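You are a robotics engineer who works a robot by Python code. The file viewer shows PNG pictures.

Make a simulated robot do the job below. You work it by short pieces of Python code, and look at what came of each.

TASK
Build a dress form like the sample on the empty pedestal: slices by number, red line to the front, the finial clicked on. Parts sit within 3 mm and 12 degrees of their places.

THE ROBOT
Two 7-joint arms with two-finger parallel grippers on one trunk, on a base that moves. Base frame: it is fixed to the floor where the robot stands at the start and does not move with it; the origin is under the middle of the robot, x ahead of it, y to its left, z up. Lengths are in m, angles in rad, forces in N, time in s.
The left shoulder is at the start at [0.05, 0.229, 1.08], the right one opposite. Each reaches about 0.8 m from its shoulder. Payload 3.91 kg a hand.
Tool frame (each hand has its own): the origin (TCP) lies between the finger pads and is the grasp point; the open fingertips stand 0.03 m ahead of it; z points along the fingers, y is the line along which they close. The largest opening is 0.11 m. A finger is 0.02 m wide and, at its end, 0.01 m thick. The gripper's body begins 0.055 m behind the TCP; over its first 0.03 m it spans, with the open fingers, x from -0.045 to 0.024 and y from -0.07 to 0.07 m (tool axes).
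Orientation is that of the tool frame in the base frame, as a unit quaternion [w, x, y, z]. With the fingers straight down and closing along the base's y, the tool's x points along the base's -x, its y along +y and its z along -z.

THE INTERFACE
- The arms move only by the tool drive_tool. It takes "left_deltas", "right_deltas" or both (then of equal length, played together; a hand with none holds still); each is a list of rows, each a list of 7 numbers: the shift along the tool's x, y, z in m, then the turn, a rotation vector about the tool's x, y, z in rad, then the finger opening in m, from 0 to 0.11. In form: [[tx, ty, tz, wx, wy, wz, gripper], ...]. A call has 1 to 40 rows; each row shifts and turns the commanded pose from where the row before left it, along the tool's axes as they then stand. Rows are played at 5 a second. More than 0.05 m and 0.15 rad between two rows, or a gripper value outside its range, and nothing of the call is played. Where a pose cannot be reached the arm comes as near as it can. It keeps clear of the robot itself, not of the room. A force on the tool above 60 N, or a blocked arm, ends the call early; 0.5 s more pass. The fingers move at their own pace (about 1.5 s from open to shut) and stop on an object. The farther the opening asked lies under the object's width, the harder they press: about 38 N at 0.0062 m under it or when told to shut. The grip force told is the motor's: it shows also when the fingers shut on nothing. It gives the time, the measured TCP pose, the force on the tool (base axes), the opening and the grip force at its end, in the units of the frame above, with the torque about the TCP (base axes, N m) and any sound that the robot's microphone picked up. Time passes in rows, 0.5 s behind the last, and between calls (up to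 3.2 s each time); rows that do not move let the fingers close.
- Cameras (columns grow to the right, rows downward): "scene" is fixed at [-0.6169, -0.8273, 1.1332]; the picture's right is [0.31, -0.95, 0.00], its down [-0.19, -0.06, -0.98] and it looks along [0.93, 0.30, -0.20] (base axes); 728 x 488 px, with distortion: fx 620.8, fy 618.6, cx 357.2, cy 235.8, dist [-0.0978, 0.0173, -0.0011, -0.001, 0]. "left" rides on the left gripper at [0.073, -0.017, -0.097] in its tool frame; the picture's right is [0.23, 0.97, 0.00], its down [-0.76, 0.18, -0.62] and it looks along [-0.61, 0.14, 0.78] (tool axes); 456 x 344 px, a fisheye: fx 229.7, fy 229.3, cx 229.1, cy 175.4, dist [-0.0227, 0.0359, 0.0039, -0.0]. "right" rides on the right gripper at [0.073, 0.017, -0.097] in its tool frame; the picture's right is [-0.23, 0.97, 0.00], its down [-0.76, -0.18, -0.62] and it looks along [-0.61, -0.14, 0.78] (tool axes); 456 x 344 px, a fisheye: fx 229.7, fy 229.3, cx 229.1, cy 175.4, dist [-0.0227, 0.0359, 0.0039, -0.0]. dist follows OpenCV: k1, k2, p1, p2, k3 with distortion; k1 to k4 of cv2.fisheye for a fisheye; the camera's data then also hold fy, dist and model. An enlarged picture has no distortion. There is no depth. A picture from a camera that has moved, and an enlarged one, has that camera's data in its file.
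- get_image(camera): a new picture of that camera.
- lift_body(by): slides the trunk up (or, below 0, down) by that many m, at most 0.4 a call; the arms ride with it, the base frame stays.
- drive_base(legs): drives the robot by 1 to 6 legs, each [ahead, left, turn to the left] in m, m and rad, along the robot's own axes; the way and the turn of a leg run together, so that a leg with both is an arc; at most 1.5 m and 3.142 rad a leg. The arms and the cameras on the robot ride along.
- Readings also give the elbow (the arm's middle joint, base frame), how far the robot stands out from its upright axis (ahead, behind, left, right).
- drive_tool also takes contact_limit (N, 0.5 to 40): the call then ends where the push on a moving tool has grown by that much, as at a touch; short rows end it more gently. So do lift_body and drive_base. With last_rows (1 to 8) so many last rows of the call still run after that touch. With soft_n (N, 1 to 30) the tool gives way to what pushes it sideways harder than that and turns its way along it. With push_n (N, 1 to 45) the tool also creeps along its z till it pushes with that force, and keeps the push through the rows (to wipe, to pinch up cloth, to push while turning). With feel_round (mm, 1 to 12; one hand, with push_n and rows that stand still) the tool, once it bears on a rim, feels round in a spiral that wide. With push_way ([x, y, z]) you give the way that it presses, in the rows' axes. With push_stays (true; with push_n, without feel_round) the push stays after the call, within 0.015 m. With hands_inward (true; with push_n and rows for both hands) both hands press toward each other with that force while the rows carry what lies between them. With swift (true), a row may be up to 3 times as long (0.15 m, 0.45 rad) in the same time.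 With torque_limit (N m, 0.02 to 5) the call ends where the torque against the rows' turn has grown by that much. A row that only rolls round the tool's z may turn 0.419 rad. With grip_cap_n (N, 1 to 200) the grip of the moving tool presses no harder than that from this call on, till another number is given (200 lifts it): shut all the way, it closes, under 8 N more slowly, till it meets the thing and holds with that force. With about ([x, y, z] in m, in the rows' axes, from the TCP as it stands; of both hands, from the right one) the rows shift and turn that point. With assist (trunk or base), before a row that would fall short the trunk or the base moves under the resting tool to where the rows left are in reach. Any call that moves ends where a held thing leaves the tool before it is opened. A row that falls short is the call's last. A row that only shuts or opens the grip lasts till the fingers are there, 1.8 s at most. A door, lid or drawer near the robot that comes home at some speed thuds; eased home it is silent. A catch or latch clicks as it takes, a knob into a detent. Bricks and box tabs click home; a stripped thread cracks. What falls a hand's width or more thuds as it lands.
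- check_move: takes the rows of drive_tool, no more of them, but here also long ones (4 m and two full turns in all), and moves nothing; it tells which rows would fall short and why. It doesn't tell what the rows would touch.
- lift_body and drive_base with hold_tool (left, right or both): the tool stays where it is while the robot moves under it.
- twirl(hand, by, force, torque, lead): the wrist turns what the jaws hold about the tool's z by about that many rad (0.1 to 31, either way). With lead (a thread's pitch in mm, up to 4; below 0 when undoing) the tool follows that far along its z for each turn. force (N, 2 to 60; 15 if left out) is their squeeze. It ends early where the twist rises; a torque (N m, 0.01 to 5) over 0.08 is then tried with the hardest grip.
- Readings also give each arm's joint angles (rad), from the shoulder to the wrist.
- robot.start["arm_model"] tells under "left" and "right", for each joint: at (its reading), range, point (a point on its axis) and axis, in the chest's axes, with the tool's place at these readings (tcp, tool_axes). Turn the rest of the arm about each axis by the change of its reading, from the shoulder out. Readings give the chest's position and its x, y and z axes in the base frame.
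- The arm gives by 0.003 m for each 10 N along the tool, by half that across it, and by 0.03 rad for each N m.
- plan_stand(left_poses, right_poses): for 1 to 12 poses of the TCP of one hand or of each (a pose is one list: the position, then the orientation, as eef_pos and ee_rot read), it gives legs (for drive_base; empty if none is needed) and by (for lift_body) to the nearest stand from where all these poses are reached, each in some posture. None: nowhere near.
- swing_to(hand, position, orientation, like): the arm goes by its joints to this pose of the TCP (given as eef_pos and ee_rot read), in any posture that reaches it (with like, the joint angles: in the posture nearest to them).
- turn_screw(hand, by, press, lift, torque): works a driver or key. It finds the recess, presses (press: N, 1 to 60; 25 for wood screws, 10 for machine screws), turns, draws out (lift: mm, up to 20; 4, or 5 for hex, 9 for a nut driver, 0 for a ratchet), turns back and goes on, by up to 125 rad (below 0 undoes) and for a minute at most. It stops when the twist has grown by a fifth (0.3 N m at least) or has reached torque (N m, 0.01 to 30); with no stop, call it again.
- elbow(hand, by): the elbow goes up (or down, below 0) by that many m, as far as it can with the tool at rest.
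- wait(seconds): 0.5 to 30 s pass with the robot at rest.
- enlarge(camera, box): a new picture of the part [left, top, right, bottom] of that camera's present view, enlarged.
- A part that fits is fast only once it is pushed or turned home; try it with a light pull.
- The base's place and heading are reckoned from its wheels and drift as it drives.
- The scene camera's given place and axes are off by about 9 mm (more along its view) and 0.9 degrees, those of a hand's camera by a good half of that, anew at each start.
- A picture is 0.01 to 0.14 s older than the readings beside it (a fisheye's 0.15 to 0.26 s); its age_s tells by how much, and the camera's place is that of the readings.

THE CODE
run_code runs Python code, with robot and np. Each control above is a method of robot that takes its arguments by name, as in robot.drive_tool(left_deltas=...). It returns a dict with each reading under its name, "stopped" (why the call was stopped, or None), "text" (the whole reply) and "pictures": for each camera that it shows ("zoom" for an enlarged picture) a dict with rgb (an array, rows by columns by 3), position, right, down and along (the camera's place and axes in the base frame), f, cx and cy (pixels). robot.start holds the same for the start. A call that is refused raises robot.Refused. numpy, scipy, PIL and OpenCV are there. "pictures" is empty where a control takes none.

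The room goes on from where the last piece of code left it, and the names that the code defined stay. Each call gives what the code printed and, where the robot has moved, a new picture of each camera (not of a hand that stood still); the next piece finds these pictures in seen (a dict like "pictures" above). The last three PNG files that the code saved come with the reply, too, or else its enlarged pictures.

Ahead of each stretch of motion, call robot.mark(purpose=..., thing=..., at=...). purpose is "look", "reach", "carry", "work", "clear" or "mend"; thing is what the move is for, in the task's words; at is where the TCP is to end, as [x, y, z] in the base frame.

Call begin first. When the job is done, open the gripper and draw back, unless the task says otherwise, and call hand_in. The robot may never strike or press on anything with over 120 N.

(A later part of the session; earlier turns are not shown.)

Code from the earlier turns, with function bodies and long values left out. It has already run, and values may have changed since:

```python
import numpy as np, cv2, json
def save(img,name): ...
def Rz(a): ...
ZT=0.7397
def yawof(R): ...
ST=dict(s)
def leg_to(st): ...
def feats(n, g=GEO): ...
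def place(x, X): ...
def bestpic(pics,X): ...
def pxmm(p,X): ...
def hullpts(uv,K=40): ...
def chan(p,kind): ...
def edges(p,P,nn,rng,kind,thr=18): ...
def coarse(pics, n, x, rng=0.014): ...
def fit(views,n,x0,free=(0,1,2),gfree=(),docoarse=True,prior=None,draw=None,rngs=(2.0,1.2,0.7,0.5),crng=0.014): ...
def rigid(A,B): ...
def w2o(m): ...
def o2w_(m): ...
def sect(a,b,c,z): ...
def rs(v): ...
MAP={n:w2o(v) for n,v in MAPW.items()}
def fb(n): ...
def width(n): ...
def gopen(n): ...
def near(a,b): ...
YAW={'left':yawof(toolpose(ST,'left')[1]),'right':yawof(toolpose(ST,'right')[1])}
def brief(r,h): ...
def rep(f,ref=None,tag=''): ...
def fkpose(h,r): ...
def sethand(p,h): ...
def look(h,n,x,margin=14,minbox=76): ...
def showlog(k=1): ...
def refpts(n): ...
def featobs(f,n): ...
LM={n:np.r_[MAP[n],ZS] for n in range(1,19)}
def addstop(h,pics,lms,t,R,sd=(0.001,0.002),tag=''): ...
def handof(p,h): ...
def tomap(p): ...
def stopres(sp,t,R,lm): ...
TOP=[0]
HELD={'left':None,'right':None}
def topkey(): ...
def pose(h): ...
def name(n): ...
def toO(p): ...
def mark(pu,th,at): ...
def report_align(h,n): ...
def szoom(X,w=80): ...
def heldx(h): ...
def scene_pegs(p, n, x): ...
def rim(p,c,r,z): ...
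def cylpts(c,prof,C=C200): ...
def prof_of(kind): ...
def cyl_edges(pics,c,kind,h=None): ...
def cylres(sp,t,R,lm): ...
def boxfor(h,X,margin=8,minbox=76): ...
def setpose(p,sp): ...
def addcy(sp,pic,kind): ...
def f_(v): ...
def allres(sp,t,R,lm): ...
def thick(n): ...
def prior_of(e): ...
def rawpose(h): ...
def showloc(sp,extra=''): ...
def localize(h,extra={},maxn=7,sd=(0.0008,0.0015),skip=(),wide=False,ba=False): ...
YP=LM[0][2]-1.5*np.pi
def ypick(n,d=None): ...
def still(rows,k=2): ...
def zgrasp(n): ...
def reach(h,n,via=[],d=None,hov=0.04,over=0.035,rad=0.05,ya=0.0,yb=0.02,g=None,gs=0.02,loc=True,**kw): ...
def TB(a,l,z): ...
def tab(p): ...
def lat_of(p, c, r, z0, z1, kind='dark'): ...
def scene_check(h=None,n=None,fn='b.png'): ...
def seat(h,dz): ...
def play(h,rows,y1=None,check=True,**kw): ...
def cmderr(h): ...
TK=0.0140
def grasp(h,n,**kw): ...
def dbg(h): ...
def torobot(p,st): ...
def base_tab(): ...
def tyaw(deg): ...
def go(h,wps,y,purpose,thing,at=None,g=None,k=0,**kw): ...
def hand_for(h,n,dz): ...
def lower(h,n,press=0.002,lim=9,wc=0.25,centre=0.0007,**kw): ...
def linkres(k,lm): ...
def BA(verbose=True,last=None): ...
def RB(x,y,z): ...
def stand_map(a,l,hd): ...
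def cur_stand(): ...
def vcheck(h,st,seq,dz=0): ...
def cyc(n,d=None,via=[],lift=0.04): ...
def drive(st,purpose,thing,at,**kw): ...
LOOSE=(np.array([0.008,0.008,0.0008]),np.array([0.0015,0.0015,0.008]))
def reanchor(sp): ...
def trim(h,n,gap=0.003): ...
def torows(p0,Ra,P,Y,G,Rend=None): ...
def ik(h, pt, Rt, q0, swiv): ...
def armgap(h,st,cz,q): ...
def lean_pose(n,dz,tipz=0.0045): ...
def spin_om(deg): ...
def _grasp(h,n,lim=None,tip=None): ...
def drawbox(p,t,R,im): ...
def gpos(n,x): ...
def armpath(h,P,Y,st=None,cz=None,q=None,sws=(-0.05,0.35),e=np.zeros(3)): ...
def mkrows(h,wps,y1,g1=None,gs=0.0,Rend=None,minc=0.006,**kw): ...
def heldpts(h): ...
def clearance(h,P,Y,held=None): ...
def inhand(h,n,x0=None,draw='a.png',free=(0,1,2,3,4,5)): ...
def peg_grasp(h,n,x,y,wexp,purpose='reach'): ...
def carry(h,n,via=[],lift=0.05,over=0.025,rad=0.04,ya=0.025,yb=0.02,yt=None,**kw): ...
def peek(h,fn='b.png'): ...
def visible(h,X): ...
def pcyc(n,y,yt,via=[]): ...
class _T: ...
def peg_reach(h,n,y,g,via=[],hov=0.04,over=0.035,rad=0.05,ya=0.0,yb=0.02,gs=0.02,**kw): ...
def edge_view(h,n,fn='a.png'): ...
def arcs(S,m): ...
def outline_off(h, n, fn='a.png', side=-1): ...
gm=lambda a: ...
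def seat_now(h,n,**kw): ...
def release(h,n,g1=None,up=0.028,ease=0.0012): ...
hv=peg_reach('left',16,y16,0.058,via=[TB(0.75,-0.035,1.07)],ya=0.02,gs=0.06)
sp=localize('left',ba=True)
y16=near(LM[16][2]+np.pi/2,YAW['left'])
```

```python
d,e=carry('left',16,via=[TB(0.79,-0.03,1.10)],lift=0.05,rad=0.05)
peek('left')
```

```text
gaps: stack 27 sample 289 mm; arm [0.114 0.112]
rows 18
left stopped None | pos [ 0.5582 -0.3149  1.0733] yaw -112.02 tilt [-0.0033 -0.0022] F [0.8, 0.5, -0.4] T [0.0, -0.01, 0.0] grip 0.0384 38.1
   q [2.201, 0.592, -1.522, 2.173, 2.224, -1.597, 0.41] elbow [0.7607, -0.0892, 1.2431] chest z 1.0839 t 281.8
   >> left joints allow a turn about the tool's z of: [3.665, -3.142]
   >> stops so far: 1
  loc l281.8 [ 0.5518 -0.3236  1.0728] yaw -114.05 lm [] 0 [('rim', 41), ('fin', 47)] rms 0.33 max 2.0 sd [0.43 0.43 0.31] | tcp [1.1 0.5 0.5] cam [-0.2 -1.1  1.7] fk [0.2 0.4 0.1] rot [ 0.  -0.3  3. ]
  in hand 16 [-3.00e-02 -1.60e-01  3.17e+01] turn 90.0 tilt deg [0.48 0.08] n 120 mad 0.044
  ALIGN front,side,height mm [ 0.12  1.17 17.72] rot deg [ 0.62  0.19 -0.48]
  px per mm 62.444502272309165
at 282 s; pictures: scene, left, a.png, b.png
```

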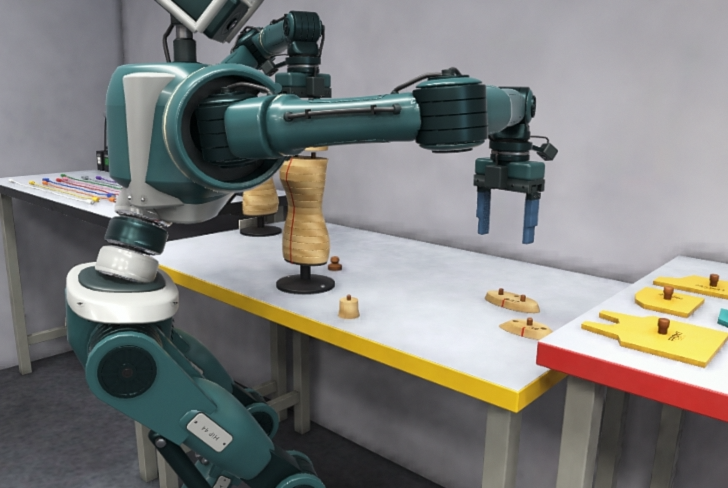

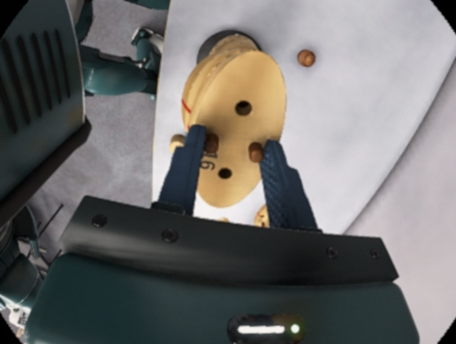

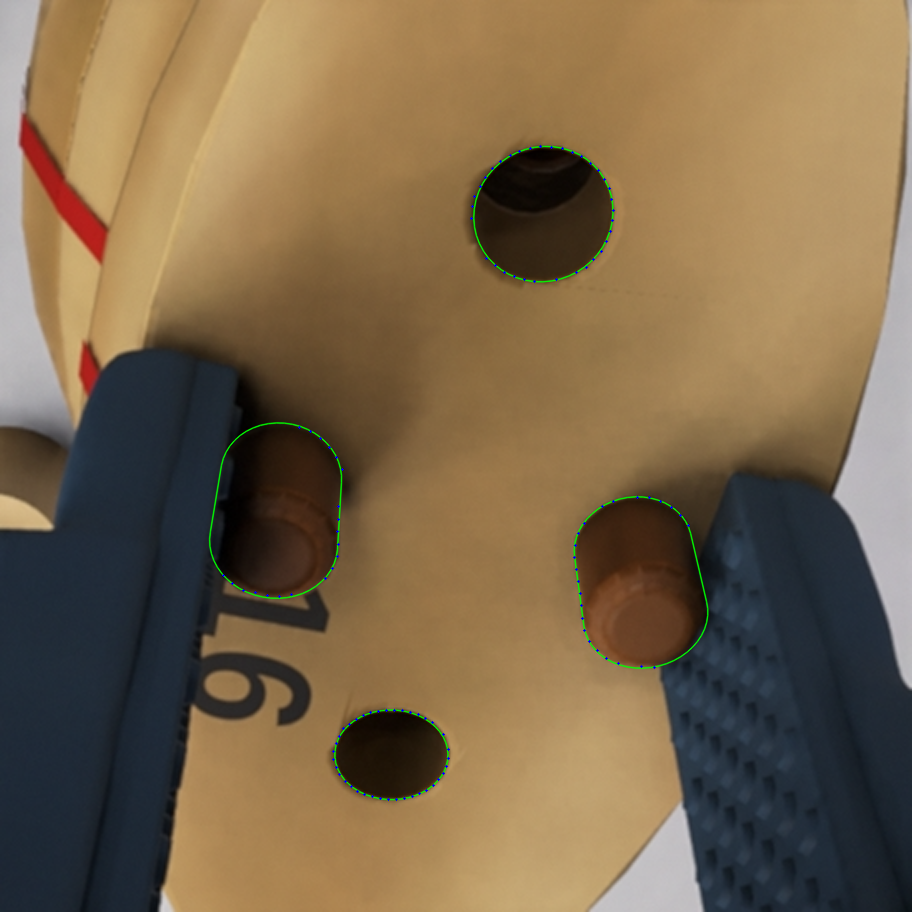

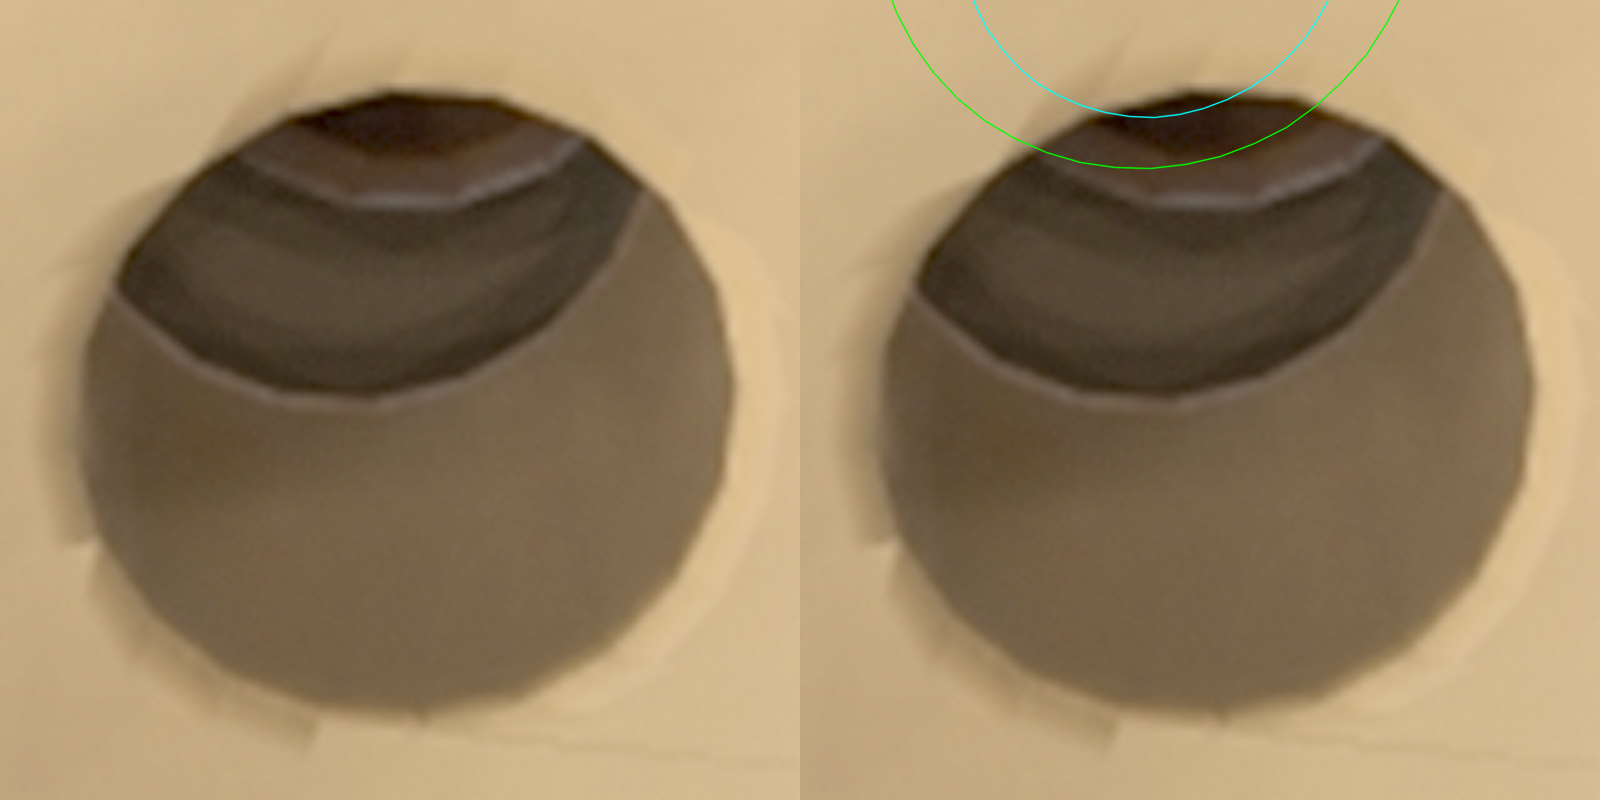

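```python
LM[115][:2]+=Rz(LM[0][2])[:2,:2]@np.array([-0.0007,0.0006])
report_align('left',16)
d,e=seat_now('left',16)
ps=szoom(np.r_[LM[0][:2],1.015],80); save(ps['rgb'],'b.png')
```

```text
ALIGN front,side,height mm [ 0.82  0.57 17.72] rot deg [ 0.62  0.19 -0.48]
left stopped None | pos [ 0.5592 -0.3146  1.054 ] yaw -112.02 tilt [-0.0056  0.0083] F [-0.6, -0.3, 1.8] T [-0.02, 0.06, -0.01] grip 0.0384 37.6
   q [2.189, 0.592, -1.562, 2.201, 2.19, -1.564, 0.412] elbow [0.7591, -0.0935, 1.2387] chest z 1.0838 t 284.0
   >> left joints allow a turn about the tool's z of: [3.665, -3.142]
   >> stops so far: 1
  loc l284.0 [ 0.5536 -0.3235  1.0549] yaw -114.04 lm [] 0 [('rim', 44), ('fin', 48)] rms 0.31 max 1.3 sd [0.41 0.41 0.31] | tcp [ 0.3  0.7 -0.9] cam [-0.4 -0.6  0.8] fk [-0.4 -0.2  1.4] rot [-0.2  0.2  2. ]
  in hand 16 [-0.09 -0.14 31.8 ] turn 89.95 tilt deg [ 0.56 -0.09] n 120 mad 0.045
  ALIGN front,side,height mm [-0.9  -0.61 -0.33] rot deg [ 0.14  0.47 -0.44]
at 284 s; pictures: scene, left, a.png, b.png
```

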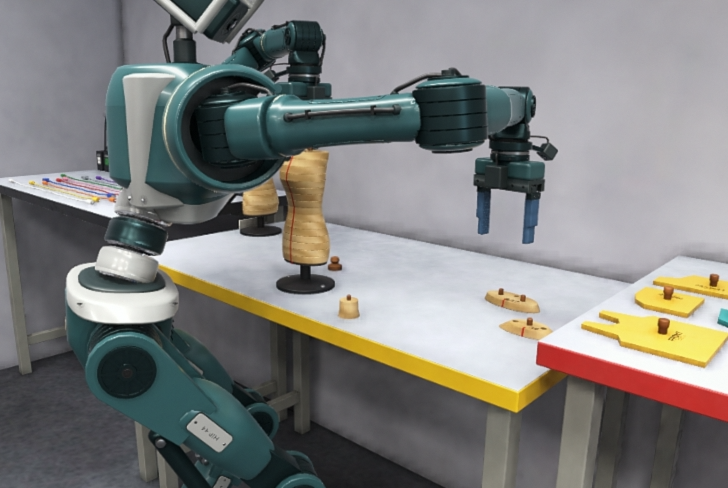

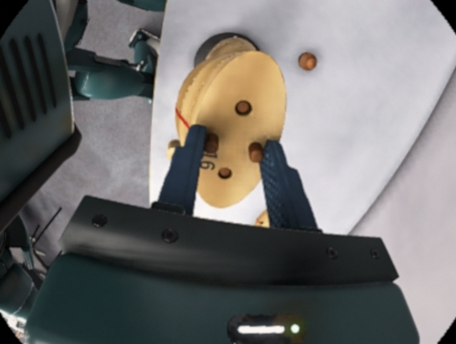

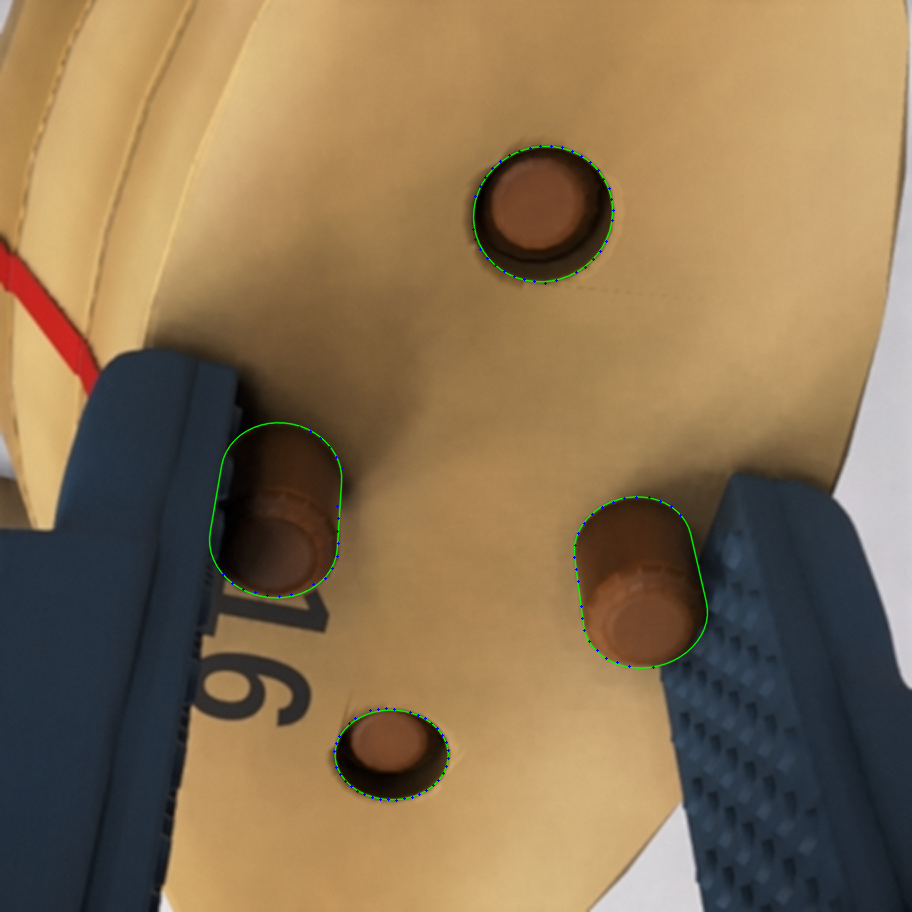

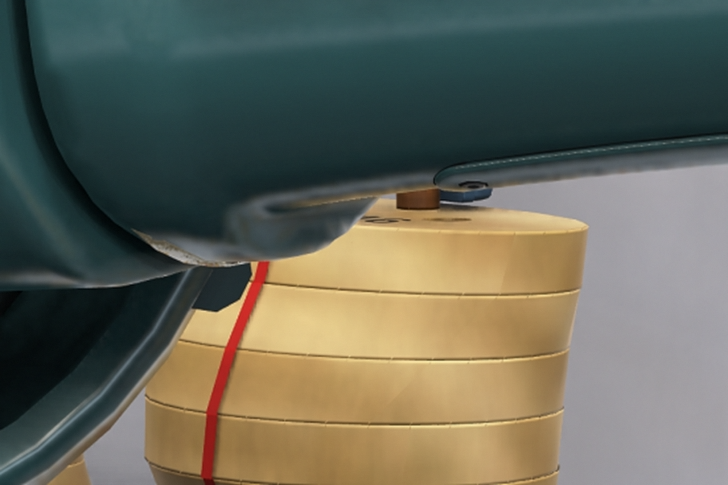

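```python
sp=release('left',16,g1=0.054,ease=0.0005)
```

```text
left stopped None | pos [ 0.5583 -0.3139  1.0813] yaw -111.92 tilt [-0.0056  0.0083] F [0.6, -0.8, -0.4] T [0.03, 0.02, 0.01] grip 0.0535 0.0
   q [2.224, 0.586, -1.517, 2.145, 2.25, -1.621, 0.396] elbow [0.7567, -0.0903, 1.2451] chest z 1.0838 t 286.0
   >> left joints allow a turn about the tool's z of: [3.665, -3.142]
   >> stops so far: 1
  BA rms 0.33 slice top z 0.7535 plate z 0.7997
  loc l286.0 [ 0.5521 -0.3232  1.0811] yaw -114.04 lm [17, 116] 8 [('rim', 39), ('fin', 45)] rms 0.4 max 2.3 sd [0.05 0.06 0.1 ] | tcp [0.9 1.  0.2] cam [ 0.1 -1.4  1.8] fk [-0.2 -0.5  2.6] rot [-1.4  0.3  3.2]
  PLACED 16 front,side mm [-0.46 -1.01] yaw -0.07 z over plate 223.67 free fit z 223.57 expected 224.0 tilt [0.03 0.1 ]
at 286 s; pictures: scene, left, a.png
```

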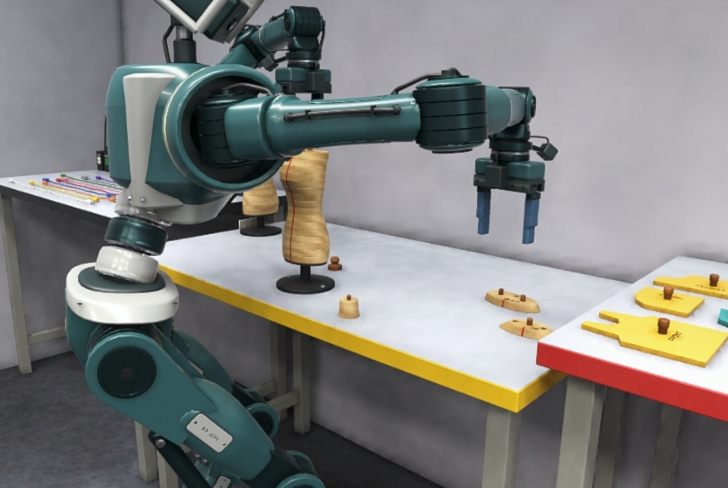

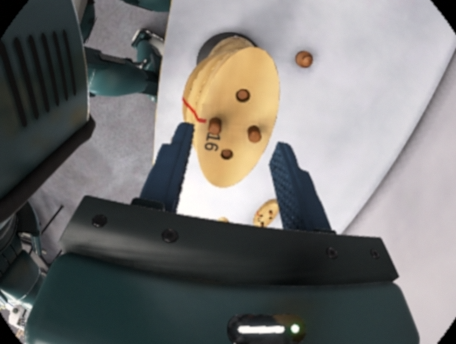

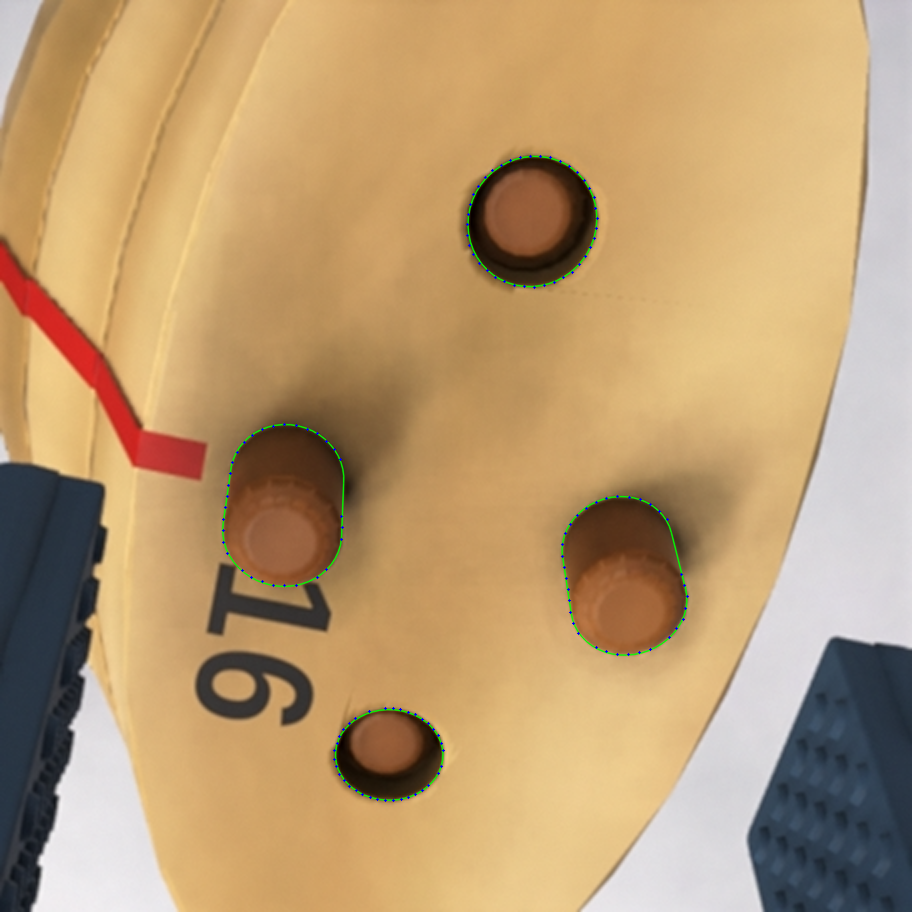

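```python
atfin=np.r_[LM[20][:2],ZT+0.0316]
r=go('left',[TB(0.665,0.03,1.085),TB(0.715,0.16,1.04)],tyaw(-188),'reach','finial',at=atfin,g=0.054,rad=0.05,ya=0.02,k=2)
```

```text
gaps: stack 17 sample 218 mm; arm [0.114 0.128]
rows 17
left stopped None | pos [ 0.7253 -0.1343  1.0393] yaw -209.66 tilt [-0.0044 -0.0009] F [0.2, -0.9, -1.8] T [-0.01, 0.0, 0.02] grip 0.0535 0.0
   q [1.862, 1.489, -1.264, 2.302, 2.018, -1.983, -1.984] elbow [0.7354, 0.1389, 1.1019] chest z 1.0838 t 289.9
   >> left joints allow a turn about the tool's z of: [0.873, -4.887]
   >> stops so far: 1
at 290 s; pictures: scene, left
```

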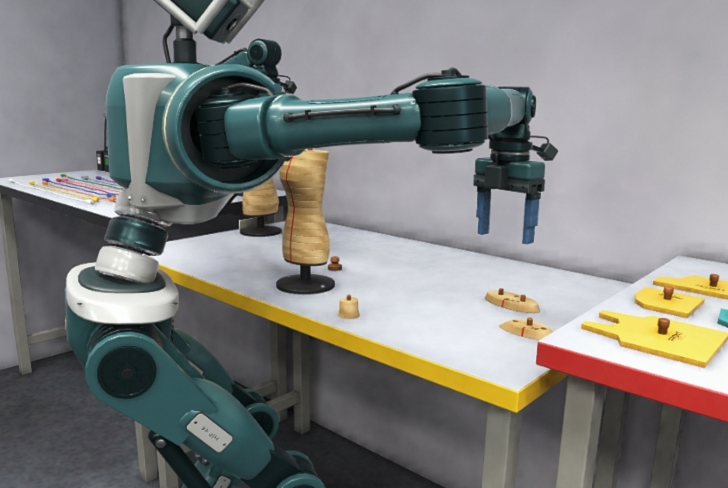

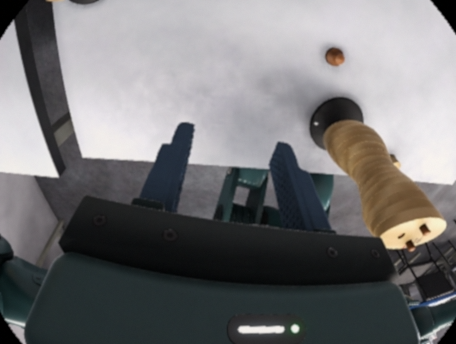

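```python
YAW['right']=near(yawof(pose('right')[1]),YAW['right']); print(tab(pose('right')[0]),np.degrees(YAW['right']-tyaw(0)))
y17=ypick(17)-np.pi/2
hv=peg_reach('right',17,y17,0.082,over=0.03)
sp=localize('right',sd=LOOSE,wide=True,ba=True)
print('hover error',np.round((pose('right')[0]-hv)*1e3,1),np.degrees(near(yawof(pose('right')[1]),y17)-y17))
```

```text
[ 0.701 -0.491] -186.4227498422061
  gaps: stack 301 sample 748 mm; arm [0.241 0.76 ]
rows 8
right stopped None | pos [ 0.5987 -0.7348  0.8231] yaw -209.29 tilt [-0.0001 -0.0082] F [-0.5, 0.3, -0.4] T [-0.02, 0.0, 0.03] grip 0.0817 0.0
   q [1.499, 0.436, -1.679, 1.031, -1.553, 1.424, 0.346] elbow [0.3085, -0.6676, 1.0593] chest z 1.0838 t 292.0
   >> right joints allow a turn about the tool's z of: [2.618, -3.316]
   >> stops so far: 1
  BA rms 0.33 slice top z 0.7535 plate z 0.7997
  loc r292.0 [ 0.5763 -0.7464  0.8242] yaw 148.71 lm [17] 4 [] rms 0.54 max 1.0 sd [0.16 0.14 0.33] | tcp [ 3.5  2.3 -1.1] cam [0.2 3.7 0.7] fk [ 1.  -0.1  1.5] rot [0.2 0.2 2. ]
hover error [-1.4  0.3 -1. ] 0.017664959711382006
at 292 s; pictures: scene, right, 975_zoom.png
```

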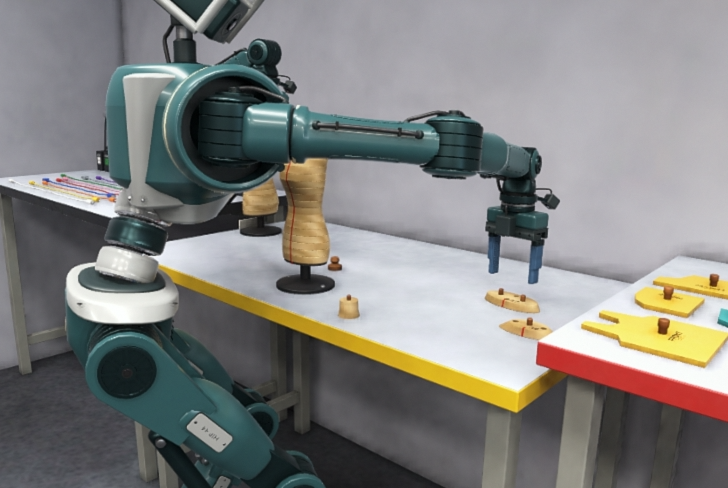

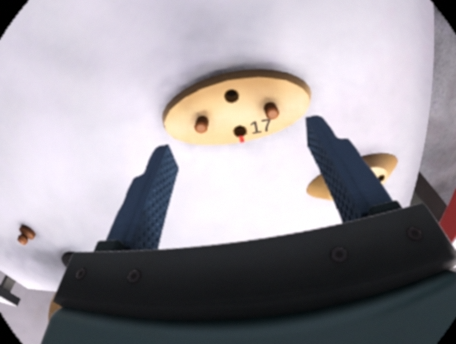

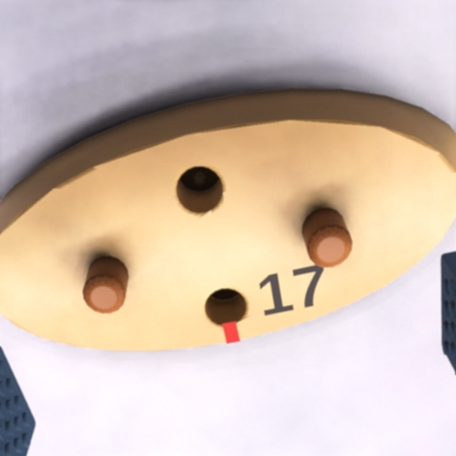

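```python
y17=near(LM[17][2],YAW['right']); print(np.degrees(y17))
peg_grasp('right',17,LM[17],y17,0.060)
```

```text
-211.33612477216832
  gaps: stack 307 sample 747 mm; arm [0.241 0.76 ]
right stopped None | pos [ 0.598  -0.7369  0.7858] yaw -209.29 tilt [0.002  0.0077] F [-0.4, -0.4, 1.4] T [0.03, -0.02, 0.0] grip 0.0608 38.5
   q [1.433, 0.415, -1.691, 0.988, -1.581, 1.347, 0.33] elbow [0.3136, -0.6644, 1.0421] chest z 1.0838 t 294.8
   >> right joints allow a turn about the tool's z of: [2.618, -3.316]
   >> stops so far: 1
  in hand 17 [-0.9  -0.04 31.43] turn -0.01 tilt deg [ 0.73 -0.07] n 100 mad 0.044
  width 0.0608 expected 0.06
at 295 s; pictures: scene, right, a.png
```

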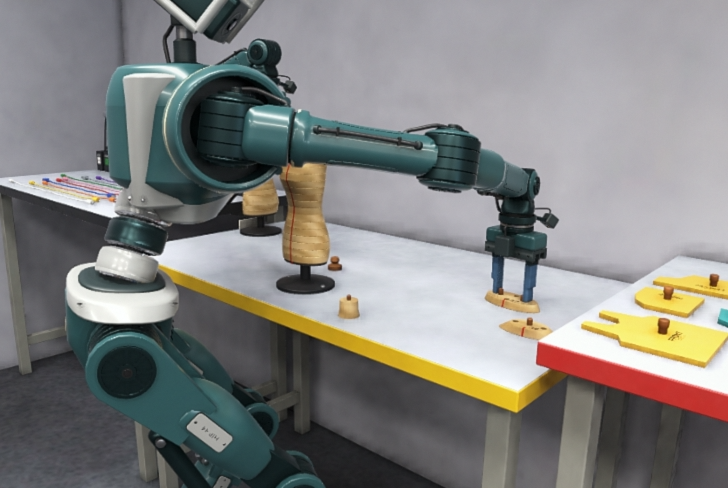

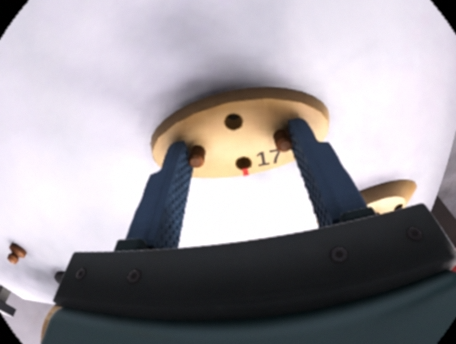

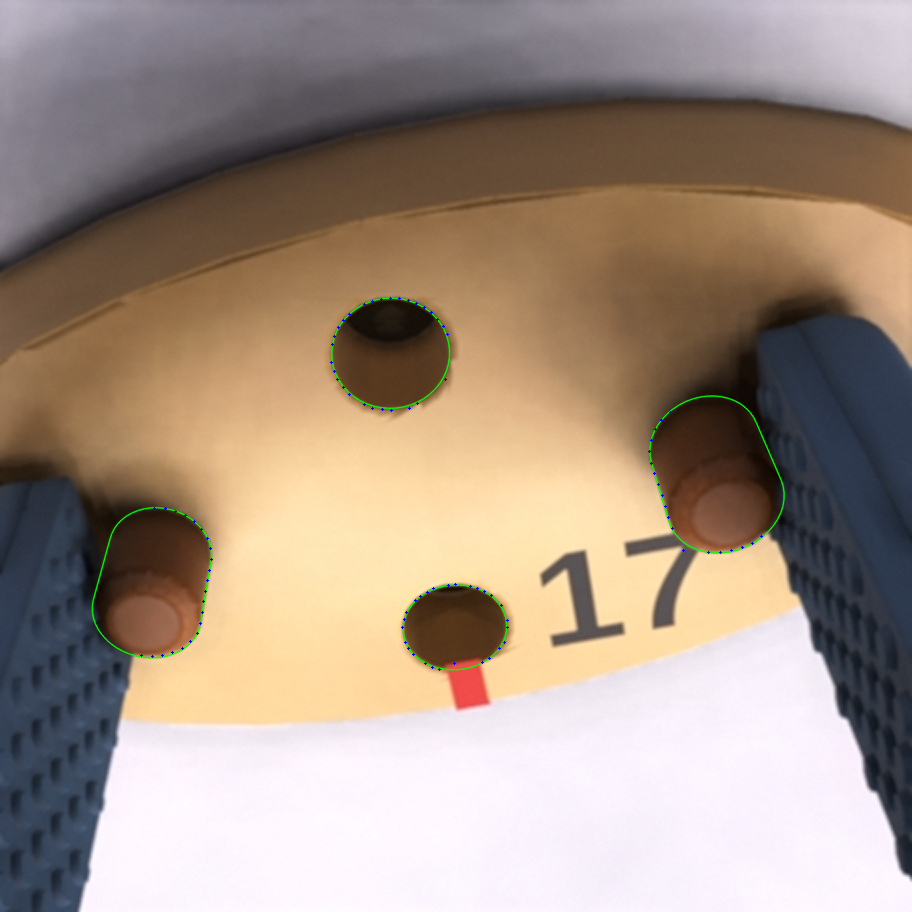

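```python
d,e=carry('right',17,via=[TB(0.70,-0.225,1.113)],lift=0.05,yt=YP-np.pi/2,rad=0.05)
def outline_pic(h,n,fn='a.png'):
    outs,p=outline_off(h,n)
    gm=lambda a:(255*(a/255.)**0.6).astype(np.uint8)
    A_,B_=[np.ascontiguousarray(gm(o[160:480])) for o in outs]
    for im in (A_,B_):
        for xx in range(40,1200,80): cv2.line(im,(xx,0),(xx,319),(0,120,255),1)
        for yy in range(0,320,80): cv2.line(im,(0,yy),(1199,yy),(0,120,255),1)
    save(np.vstack([A_,B_]),fn)
outline_pic('right',17)
ps=szoom(np.r_[LM[0][:2],1.035],80); save(ps['rgb'],'b.png')
pl=boxfor('left',np.array([np.r_[LM[0][:2],1.02],np.r_[LM[0][:2],1.06]]),minbox=90); save(pl['rgb'],'c.png')
```

```text
gaps: stack 27 sample 459 mm; arm [0.177 0.514]
rows 18
right stopped None | pos [ 0.5614 -0.3159  1.0858] yaw -202.26 tilt [0.0023 0.0118] F [-0.2, 0.3, -0.6] T [0.0, 0.0, 0.01] grip 0.0608 37.2
   q [2.126, 0.007, -1.428, 1.696, -1.014, 1.623, 1.374] elbow [0.38, -0.556, 1.2485] chest z 1.0835 t 298.9
   >> right joints allow a turn about the tool's z of: [2.094, -4.538]
   >> stops so far: 1
  loc r298.9 [ 0.5561 -0.3253  1.0872] yaw 155.82 lm [] 0 [('rim', 27)] rms 0.33 max 1.2 sd [0.44 0.52 0.67] | tcp [-0.   1.1 -1.4] cam [-1.   3.9  1.8] fk [ 0.3 -0.5  0.3] rot [ 1.1  0.2 -0. ]
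  in hand 17 [-8.600e-01 -2.000e-02  3.132e+01] turn 0.06 tilt deg [ 0.61 -0.04] n 111 mad 0.039
  ALIGN front,side,height mm [-2.59  0.53 18.52] rot deg [-0.11  0.15 -0.29]
at 299 s; pictures: scene, right, a.png, b.png, c.png
```

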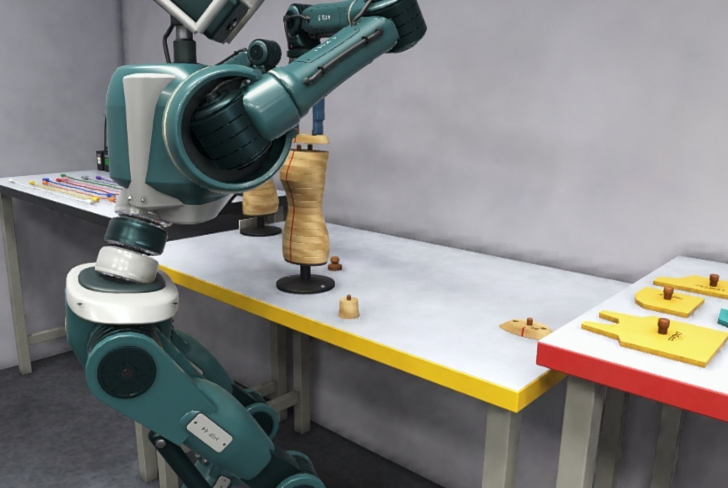

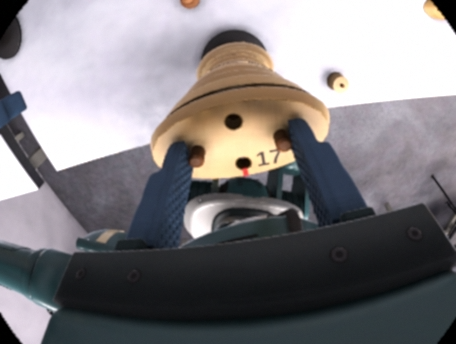

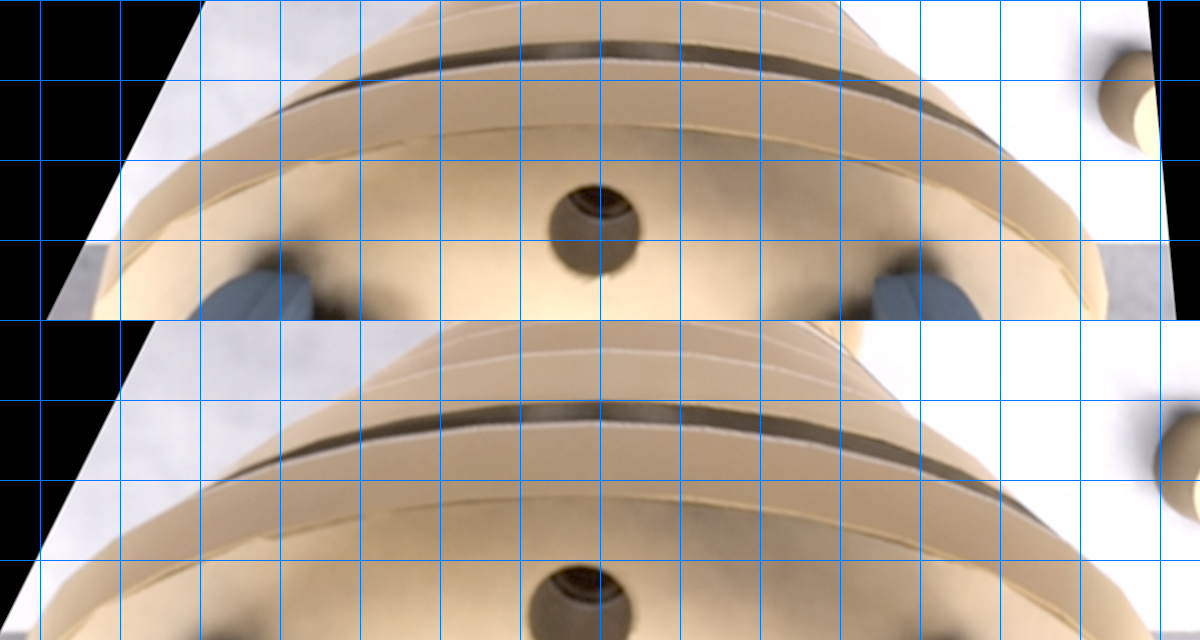

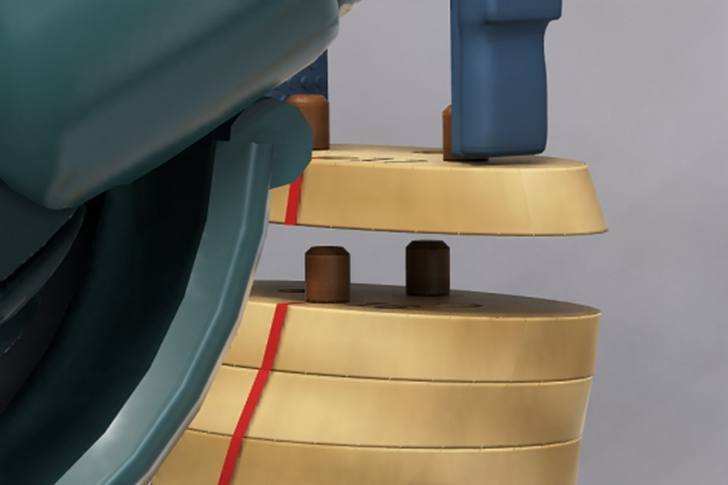

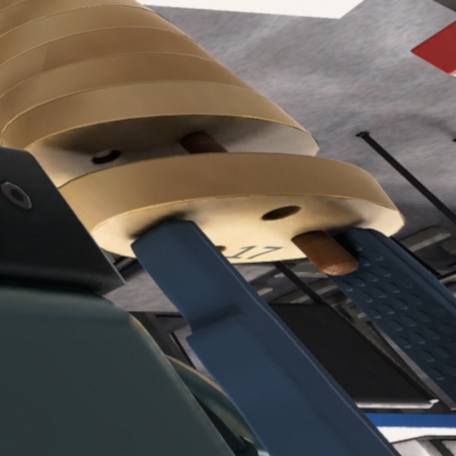

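```python
d,e=trim('right',17)
outline_pic('right',17)
ps=szoom(np.r_[LM[0][:2],1.035],80); save(ps['rgb'],'b.png')
peek('right','c.png')
```

```text
right stopped None | pos [ 0.5602 -0.3147  1.0817] yaw -201.79 tilt [0.0026 0.0137] F [-0.5, 0.2, -1.2] T [-0.01, 0.0, -0.01] grip 0.0608 38.2
   q [2.122, 0.007, -1.429, 1.709, -1.018, 1.616, 1.375] elbow [0.3803, -0.5559, 1.2457] chest z 1.0835 t 300.0
   >> right joints allow a turn about the tool's z of: [2.094, -4.538]
   >> stops so far: 1
  loc r300.0 [ 0.5541 -0.3236  1.0836] yaw 156.33 lm [] 0 [('rim', 27)] rms 0.34 max 0.8 sd [0.45 0.47 0.7 ] | tcp [ 0.7  0.7 -1.9] cam [0.1 3.4 2.1] fk [ 0.5 -0.7  0.6] rot [ 0.7 -0.5 -0. ]
  in hand 17 [-8.800e-01 -3.000e-02  3.132e+01] turn 0.06 tilt deg [ 0.58 -0.  ] n 109 mad 0.04
  ALIGN front,side,height mm [-0.16 -0.22 14.92] rot deg [-0.09  0.22  0.22]
  px per mm 65.981975402843
at 300 s; pictures: scene, right, a.png, b.png, c.png
```

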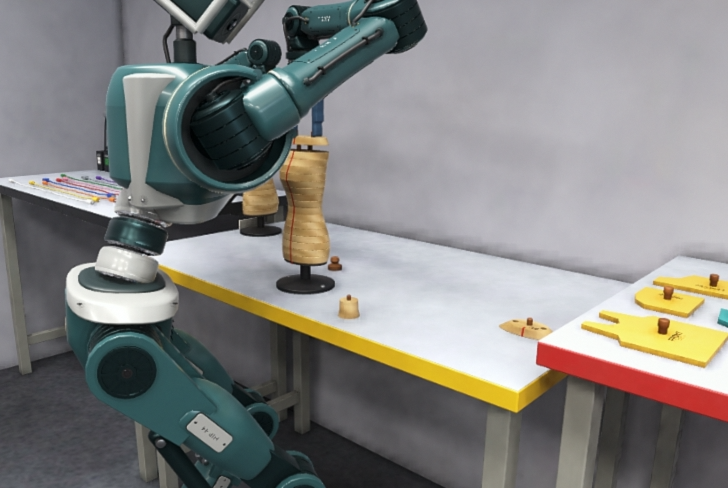

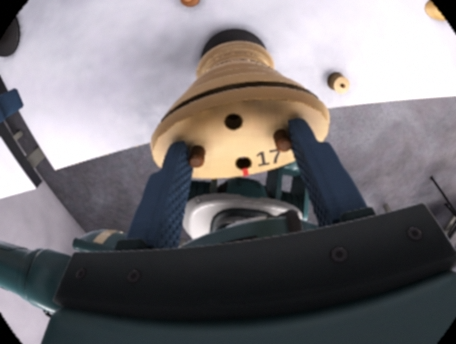

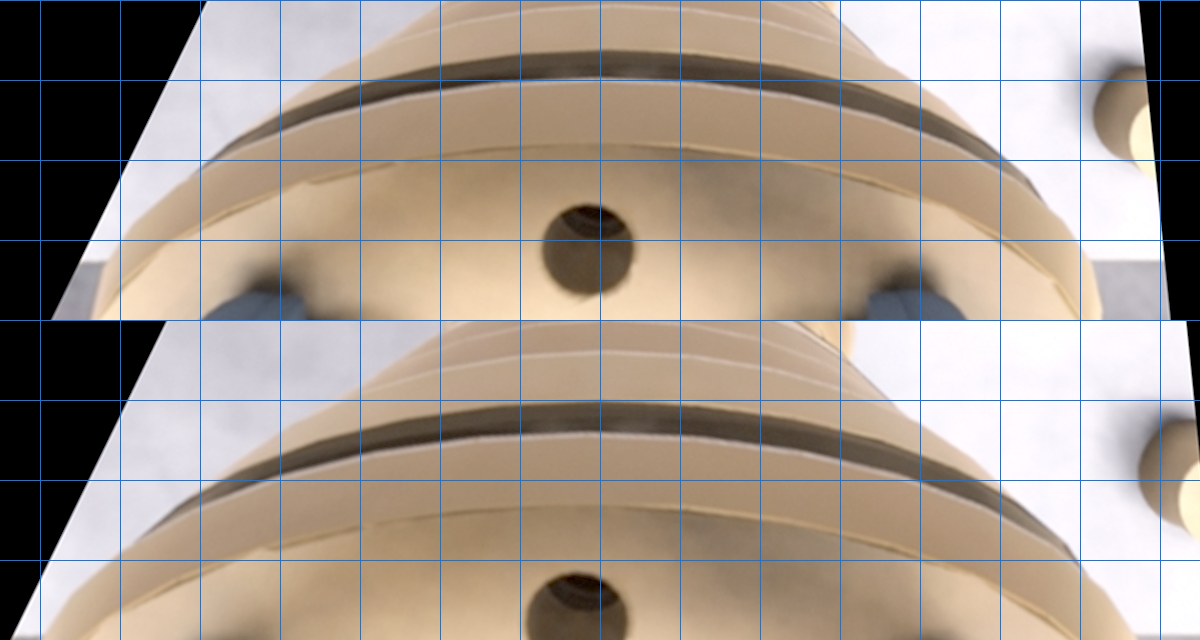

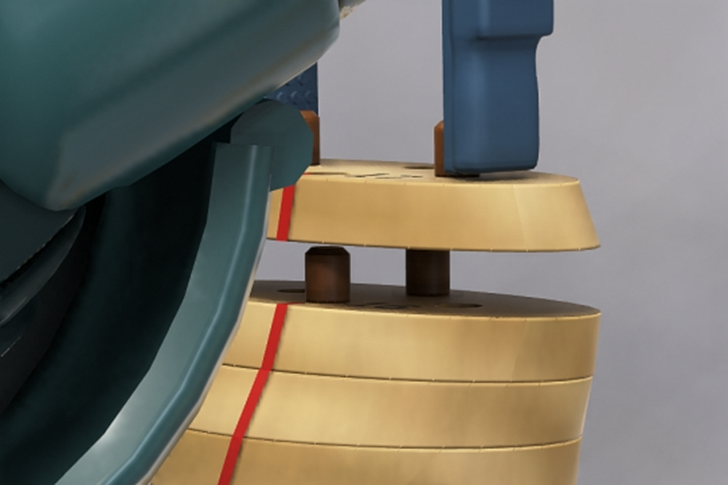

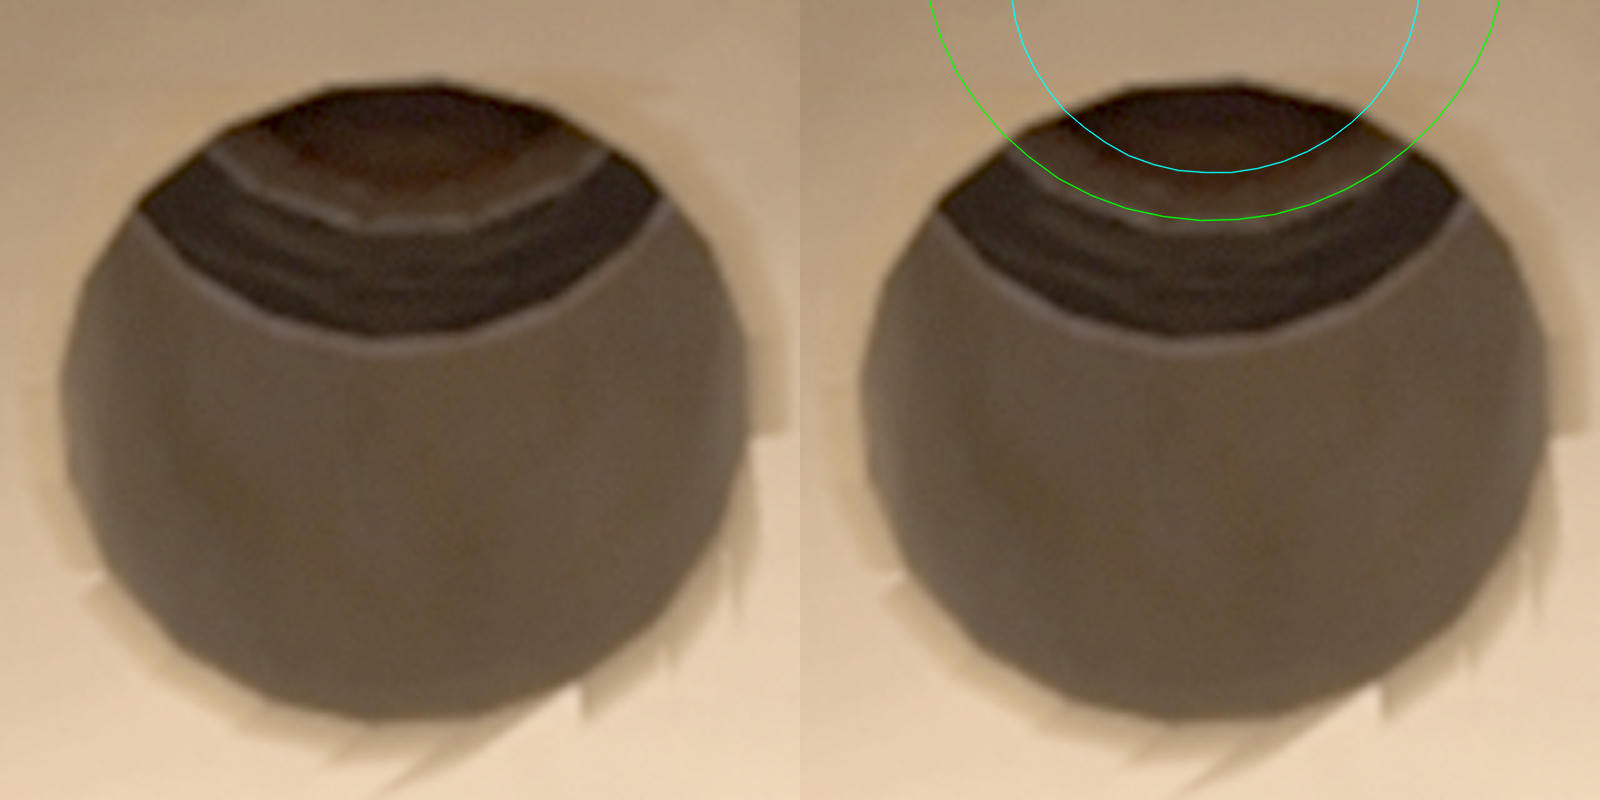

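```python
d,e=seat_now('right',17)
ps=szoom(np.r_[LM[0][:2],1.035],80); save(ps['rgb'],'b.png')
```

```text
right stopped None | pos [ 0.5603 -0.3145  1.0694] yaw -201.79 tilt [0.0026 0.0137] F [-0.9, -0.5, 7.5] T [-0.07, 0.12, -0.02] grip 0.0608 37.9
   q [2.101, 0.007, -1.449, 1.74, -1.04, 1.588, 1.389] elbow [0.3827, -0.5585, 1.2387] chest z 1.0836 t 302.2
   >> right joints allow a turn about the tool's z of: [2.094, -4.538]
   >> stops so far: 1
  loc r302.2 [ 0.5536 -0.3237  1.0696] yaw 156.35 lm [] 0 [('rim', 30)] rms 0.27 max 1.1 sd [0.42 0.48 0.69] | tcp [ 1.4  0.9 -0.2] cam [-1.5  2.4  1.2] fk [-0.   0.  -0.3] rot [ 0.9  0.1 -0. ]
  in hand 17 [-8.200e-01 -1.000e-02  3.127e+01] turn 0.08 tilt deg [0.58 0.02] n 107 mad 0.036
  ALIGN front,side,height mm [0.29 0.04 1.  ] rot deg [-0.11  0.22  0.22]
at 302 s; pictures: scene, right, a.png, b.png
```

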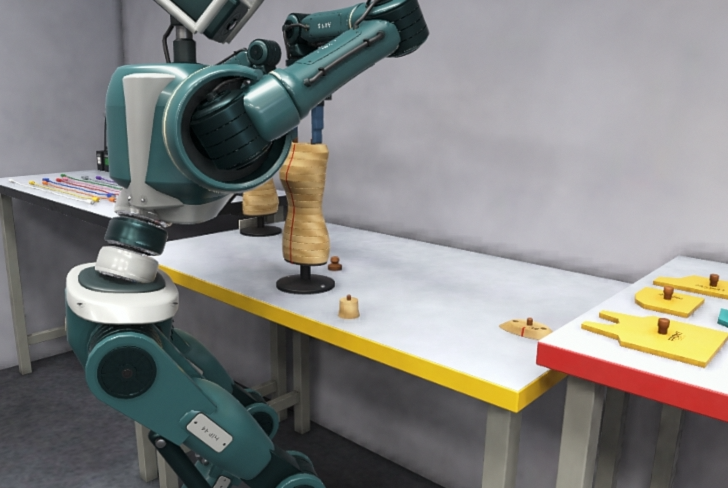

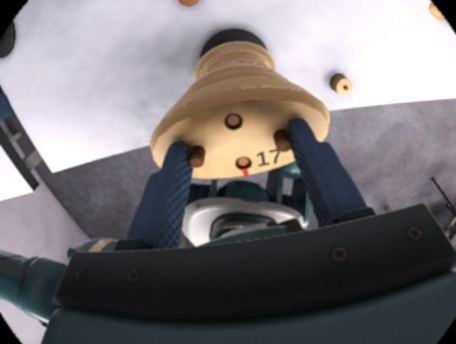

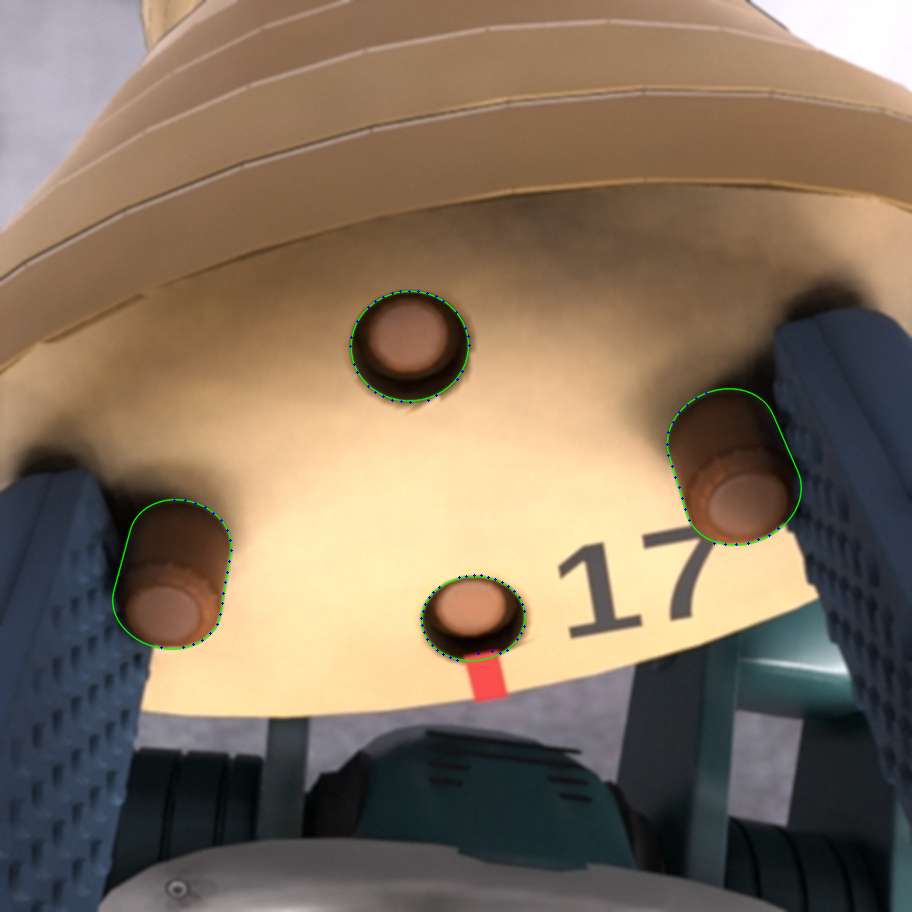

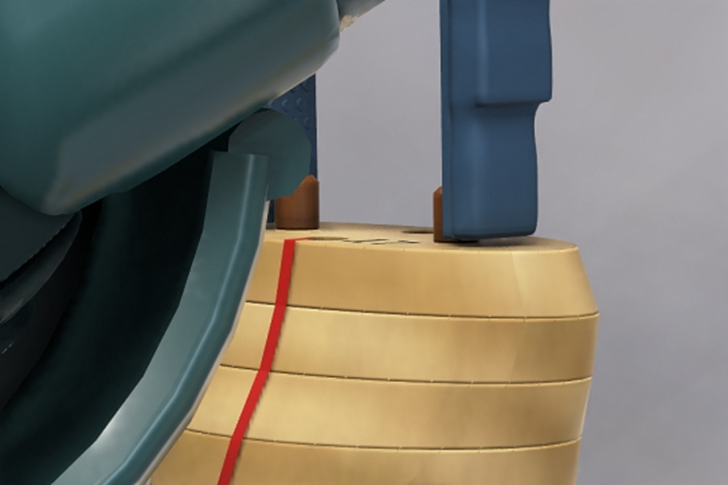

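```python
sp=release('right',17,g1=0.074,ease=0.0015)
Xn=np.array([np.r_[MAP[19][:2],0.74],np.r_[MAP[19][:2],0.782]])
pn=boxfor('right',Xn,minbox=50); save(pn['rgb'],'b.png')
psn=szoom(np.r_[MAP[19][:2],0.76],60); save(psn['rgb'],'c.png')
```

```text
right stopped None | pos [ 0.5581 -0.3151  1.0944] yaw -202.15 tilt [0.0007 0.0141] F [-0.1, 0.5, 0.4] T [0.02, 0.0, 0.02] grip 0.0743 0.0
   q [2.138, 0.007, -1.414, 1.689, -1.0, 1.639, 1.374] elbow [0.3802, -0.5534, 1.2489] chest z 1.0835 t 303.9
   >> right joints allow a turn about the tool's z of: [2.094, -4.538]
   >> stops so far: 1
  BA rms 0.33 slice top z 0.7535 plate z 0.7997
  loc r303.9 [ 0.5533 -0.3237  1.0941] yaw 155.98 lm [117] 4 [('rim', 24)] rms 0.26 max 1.0 sd [0.14 0.1  0.27] | tcp [-0.5  0.4  0.3] cam [-1.   1.9  1. ] fk [ 0.2 -0.8  0.9] rot [0.3 0.2 0. ]
  PLACED 17 front,side mm [-0.16 -1.06] yaw -0.05 z over plate 237.81 free fit z 238.01 expected 238.0 tilt [-0.03 -0.09]
at 304 s; pictures: scene, right, a.png, b.png, c.png
```

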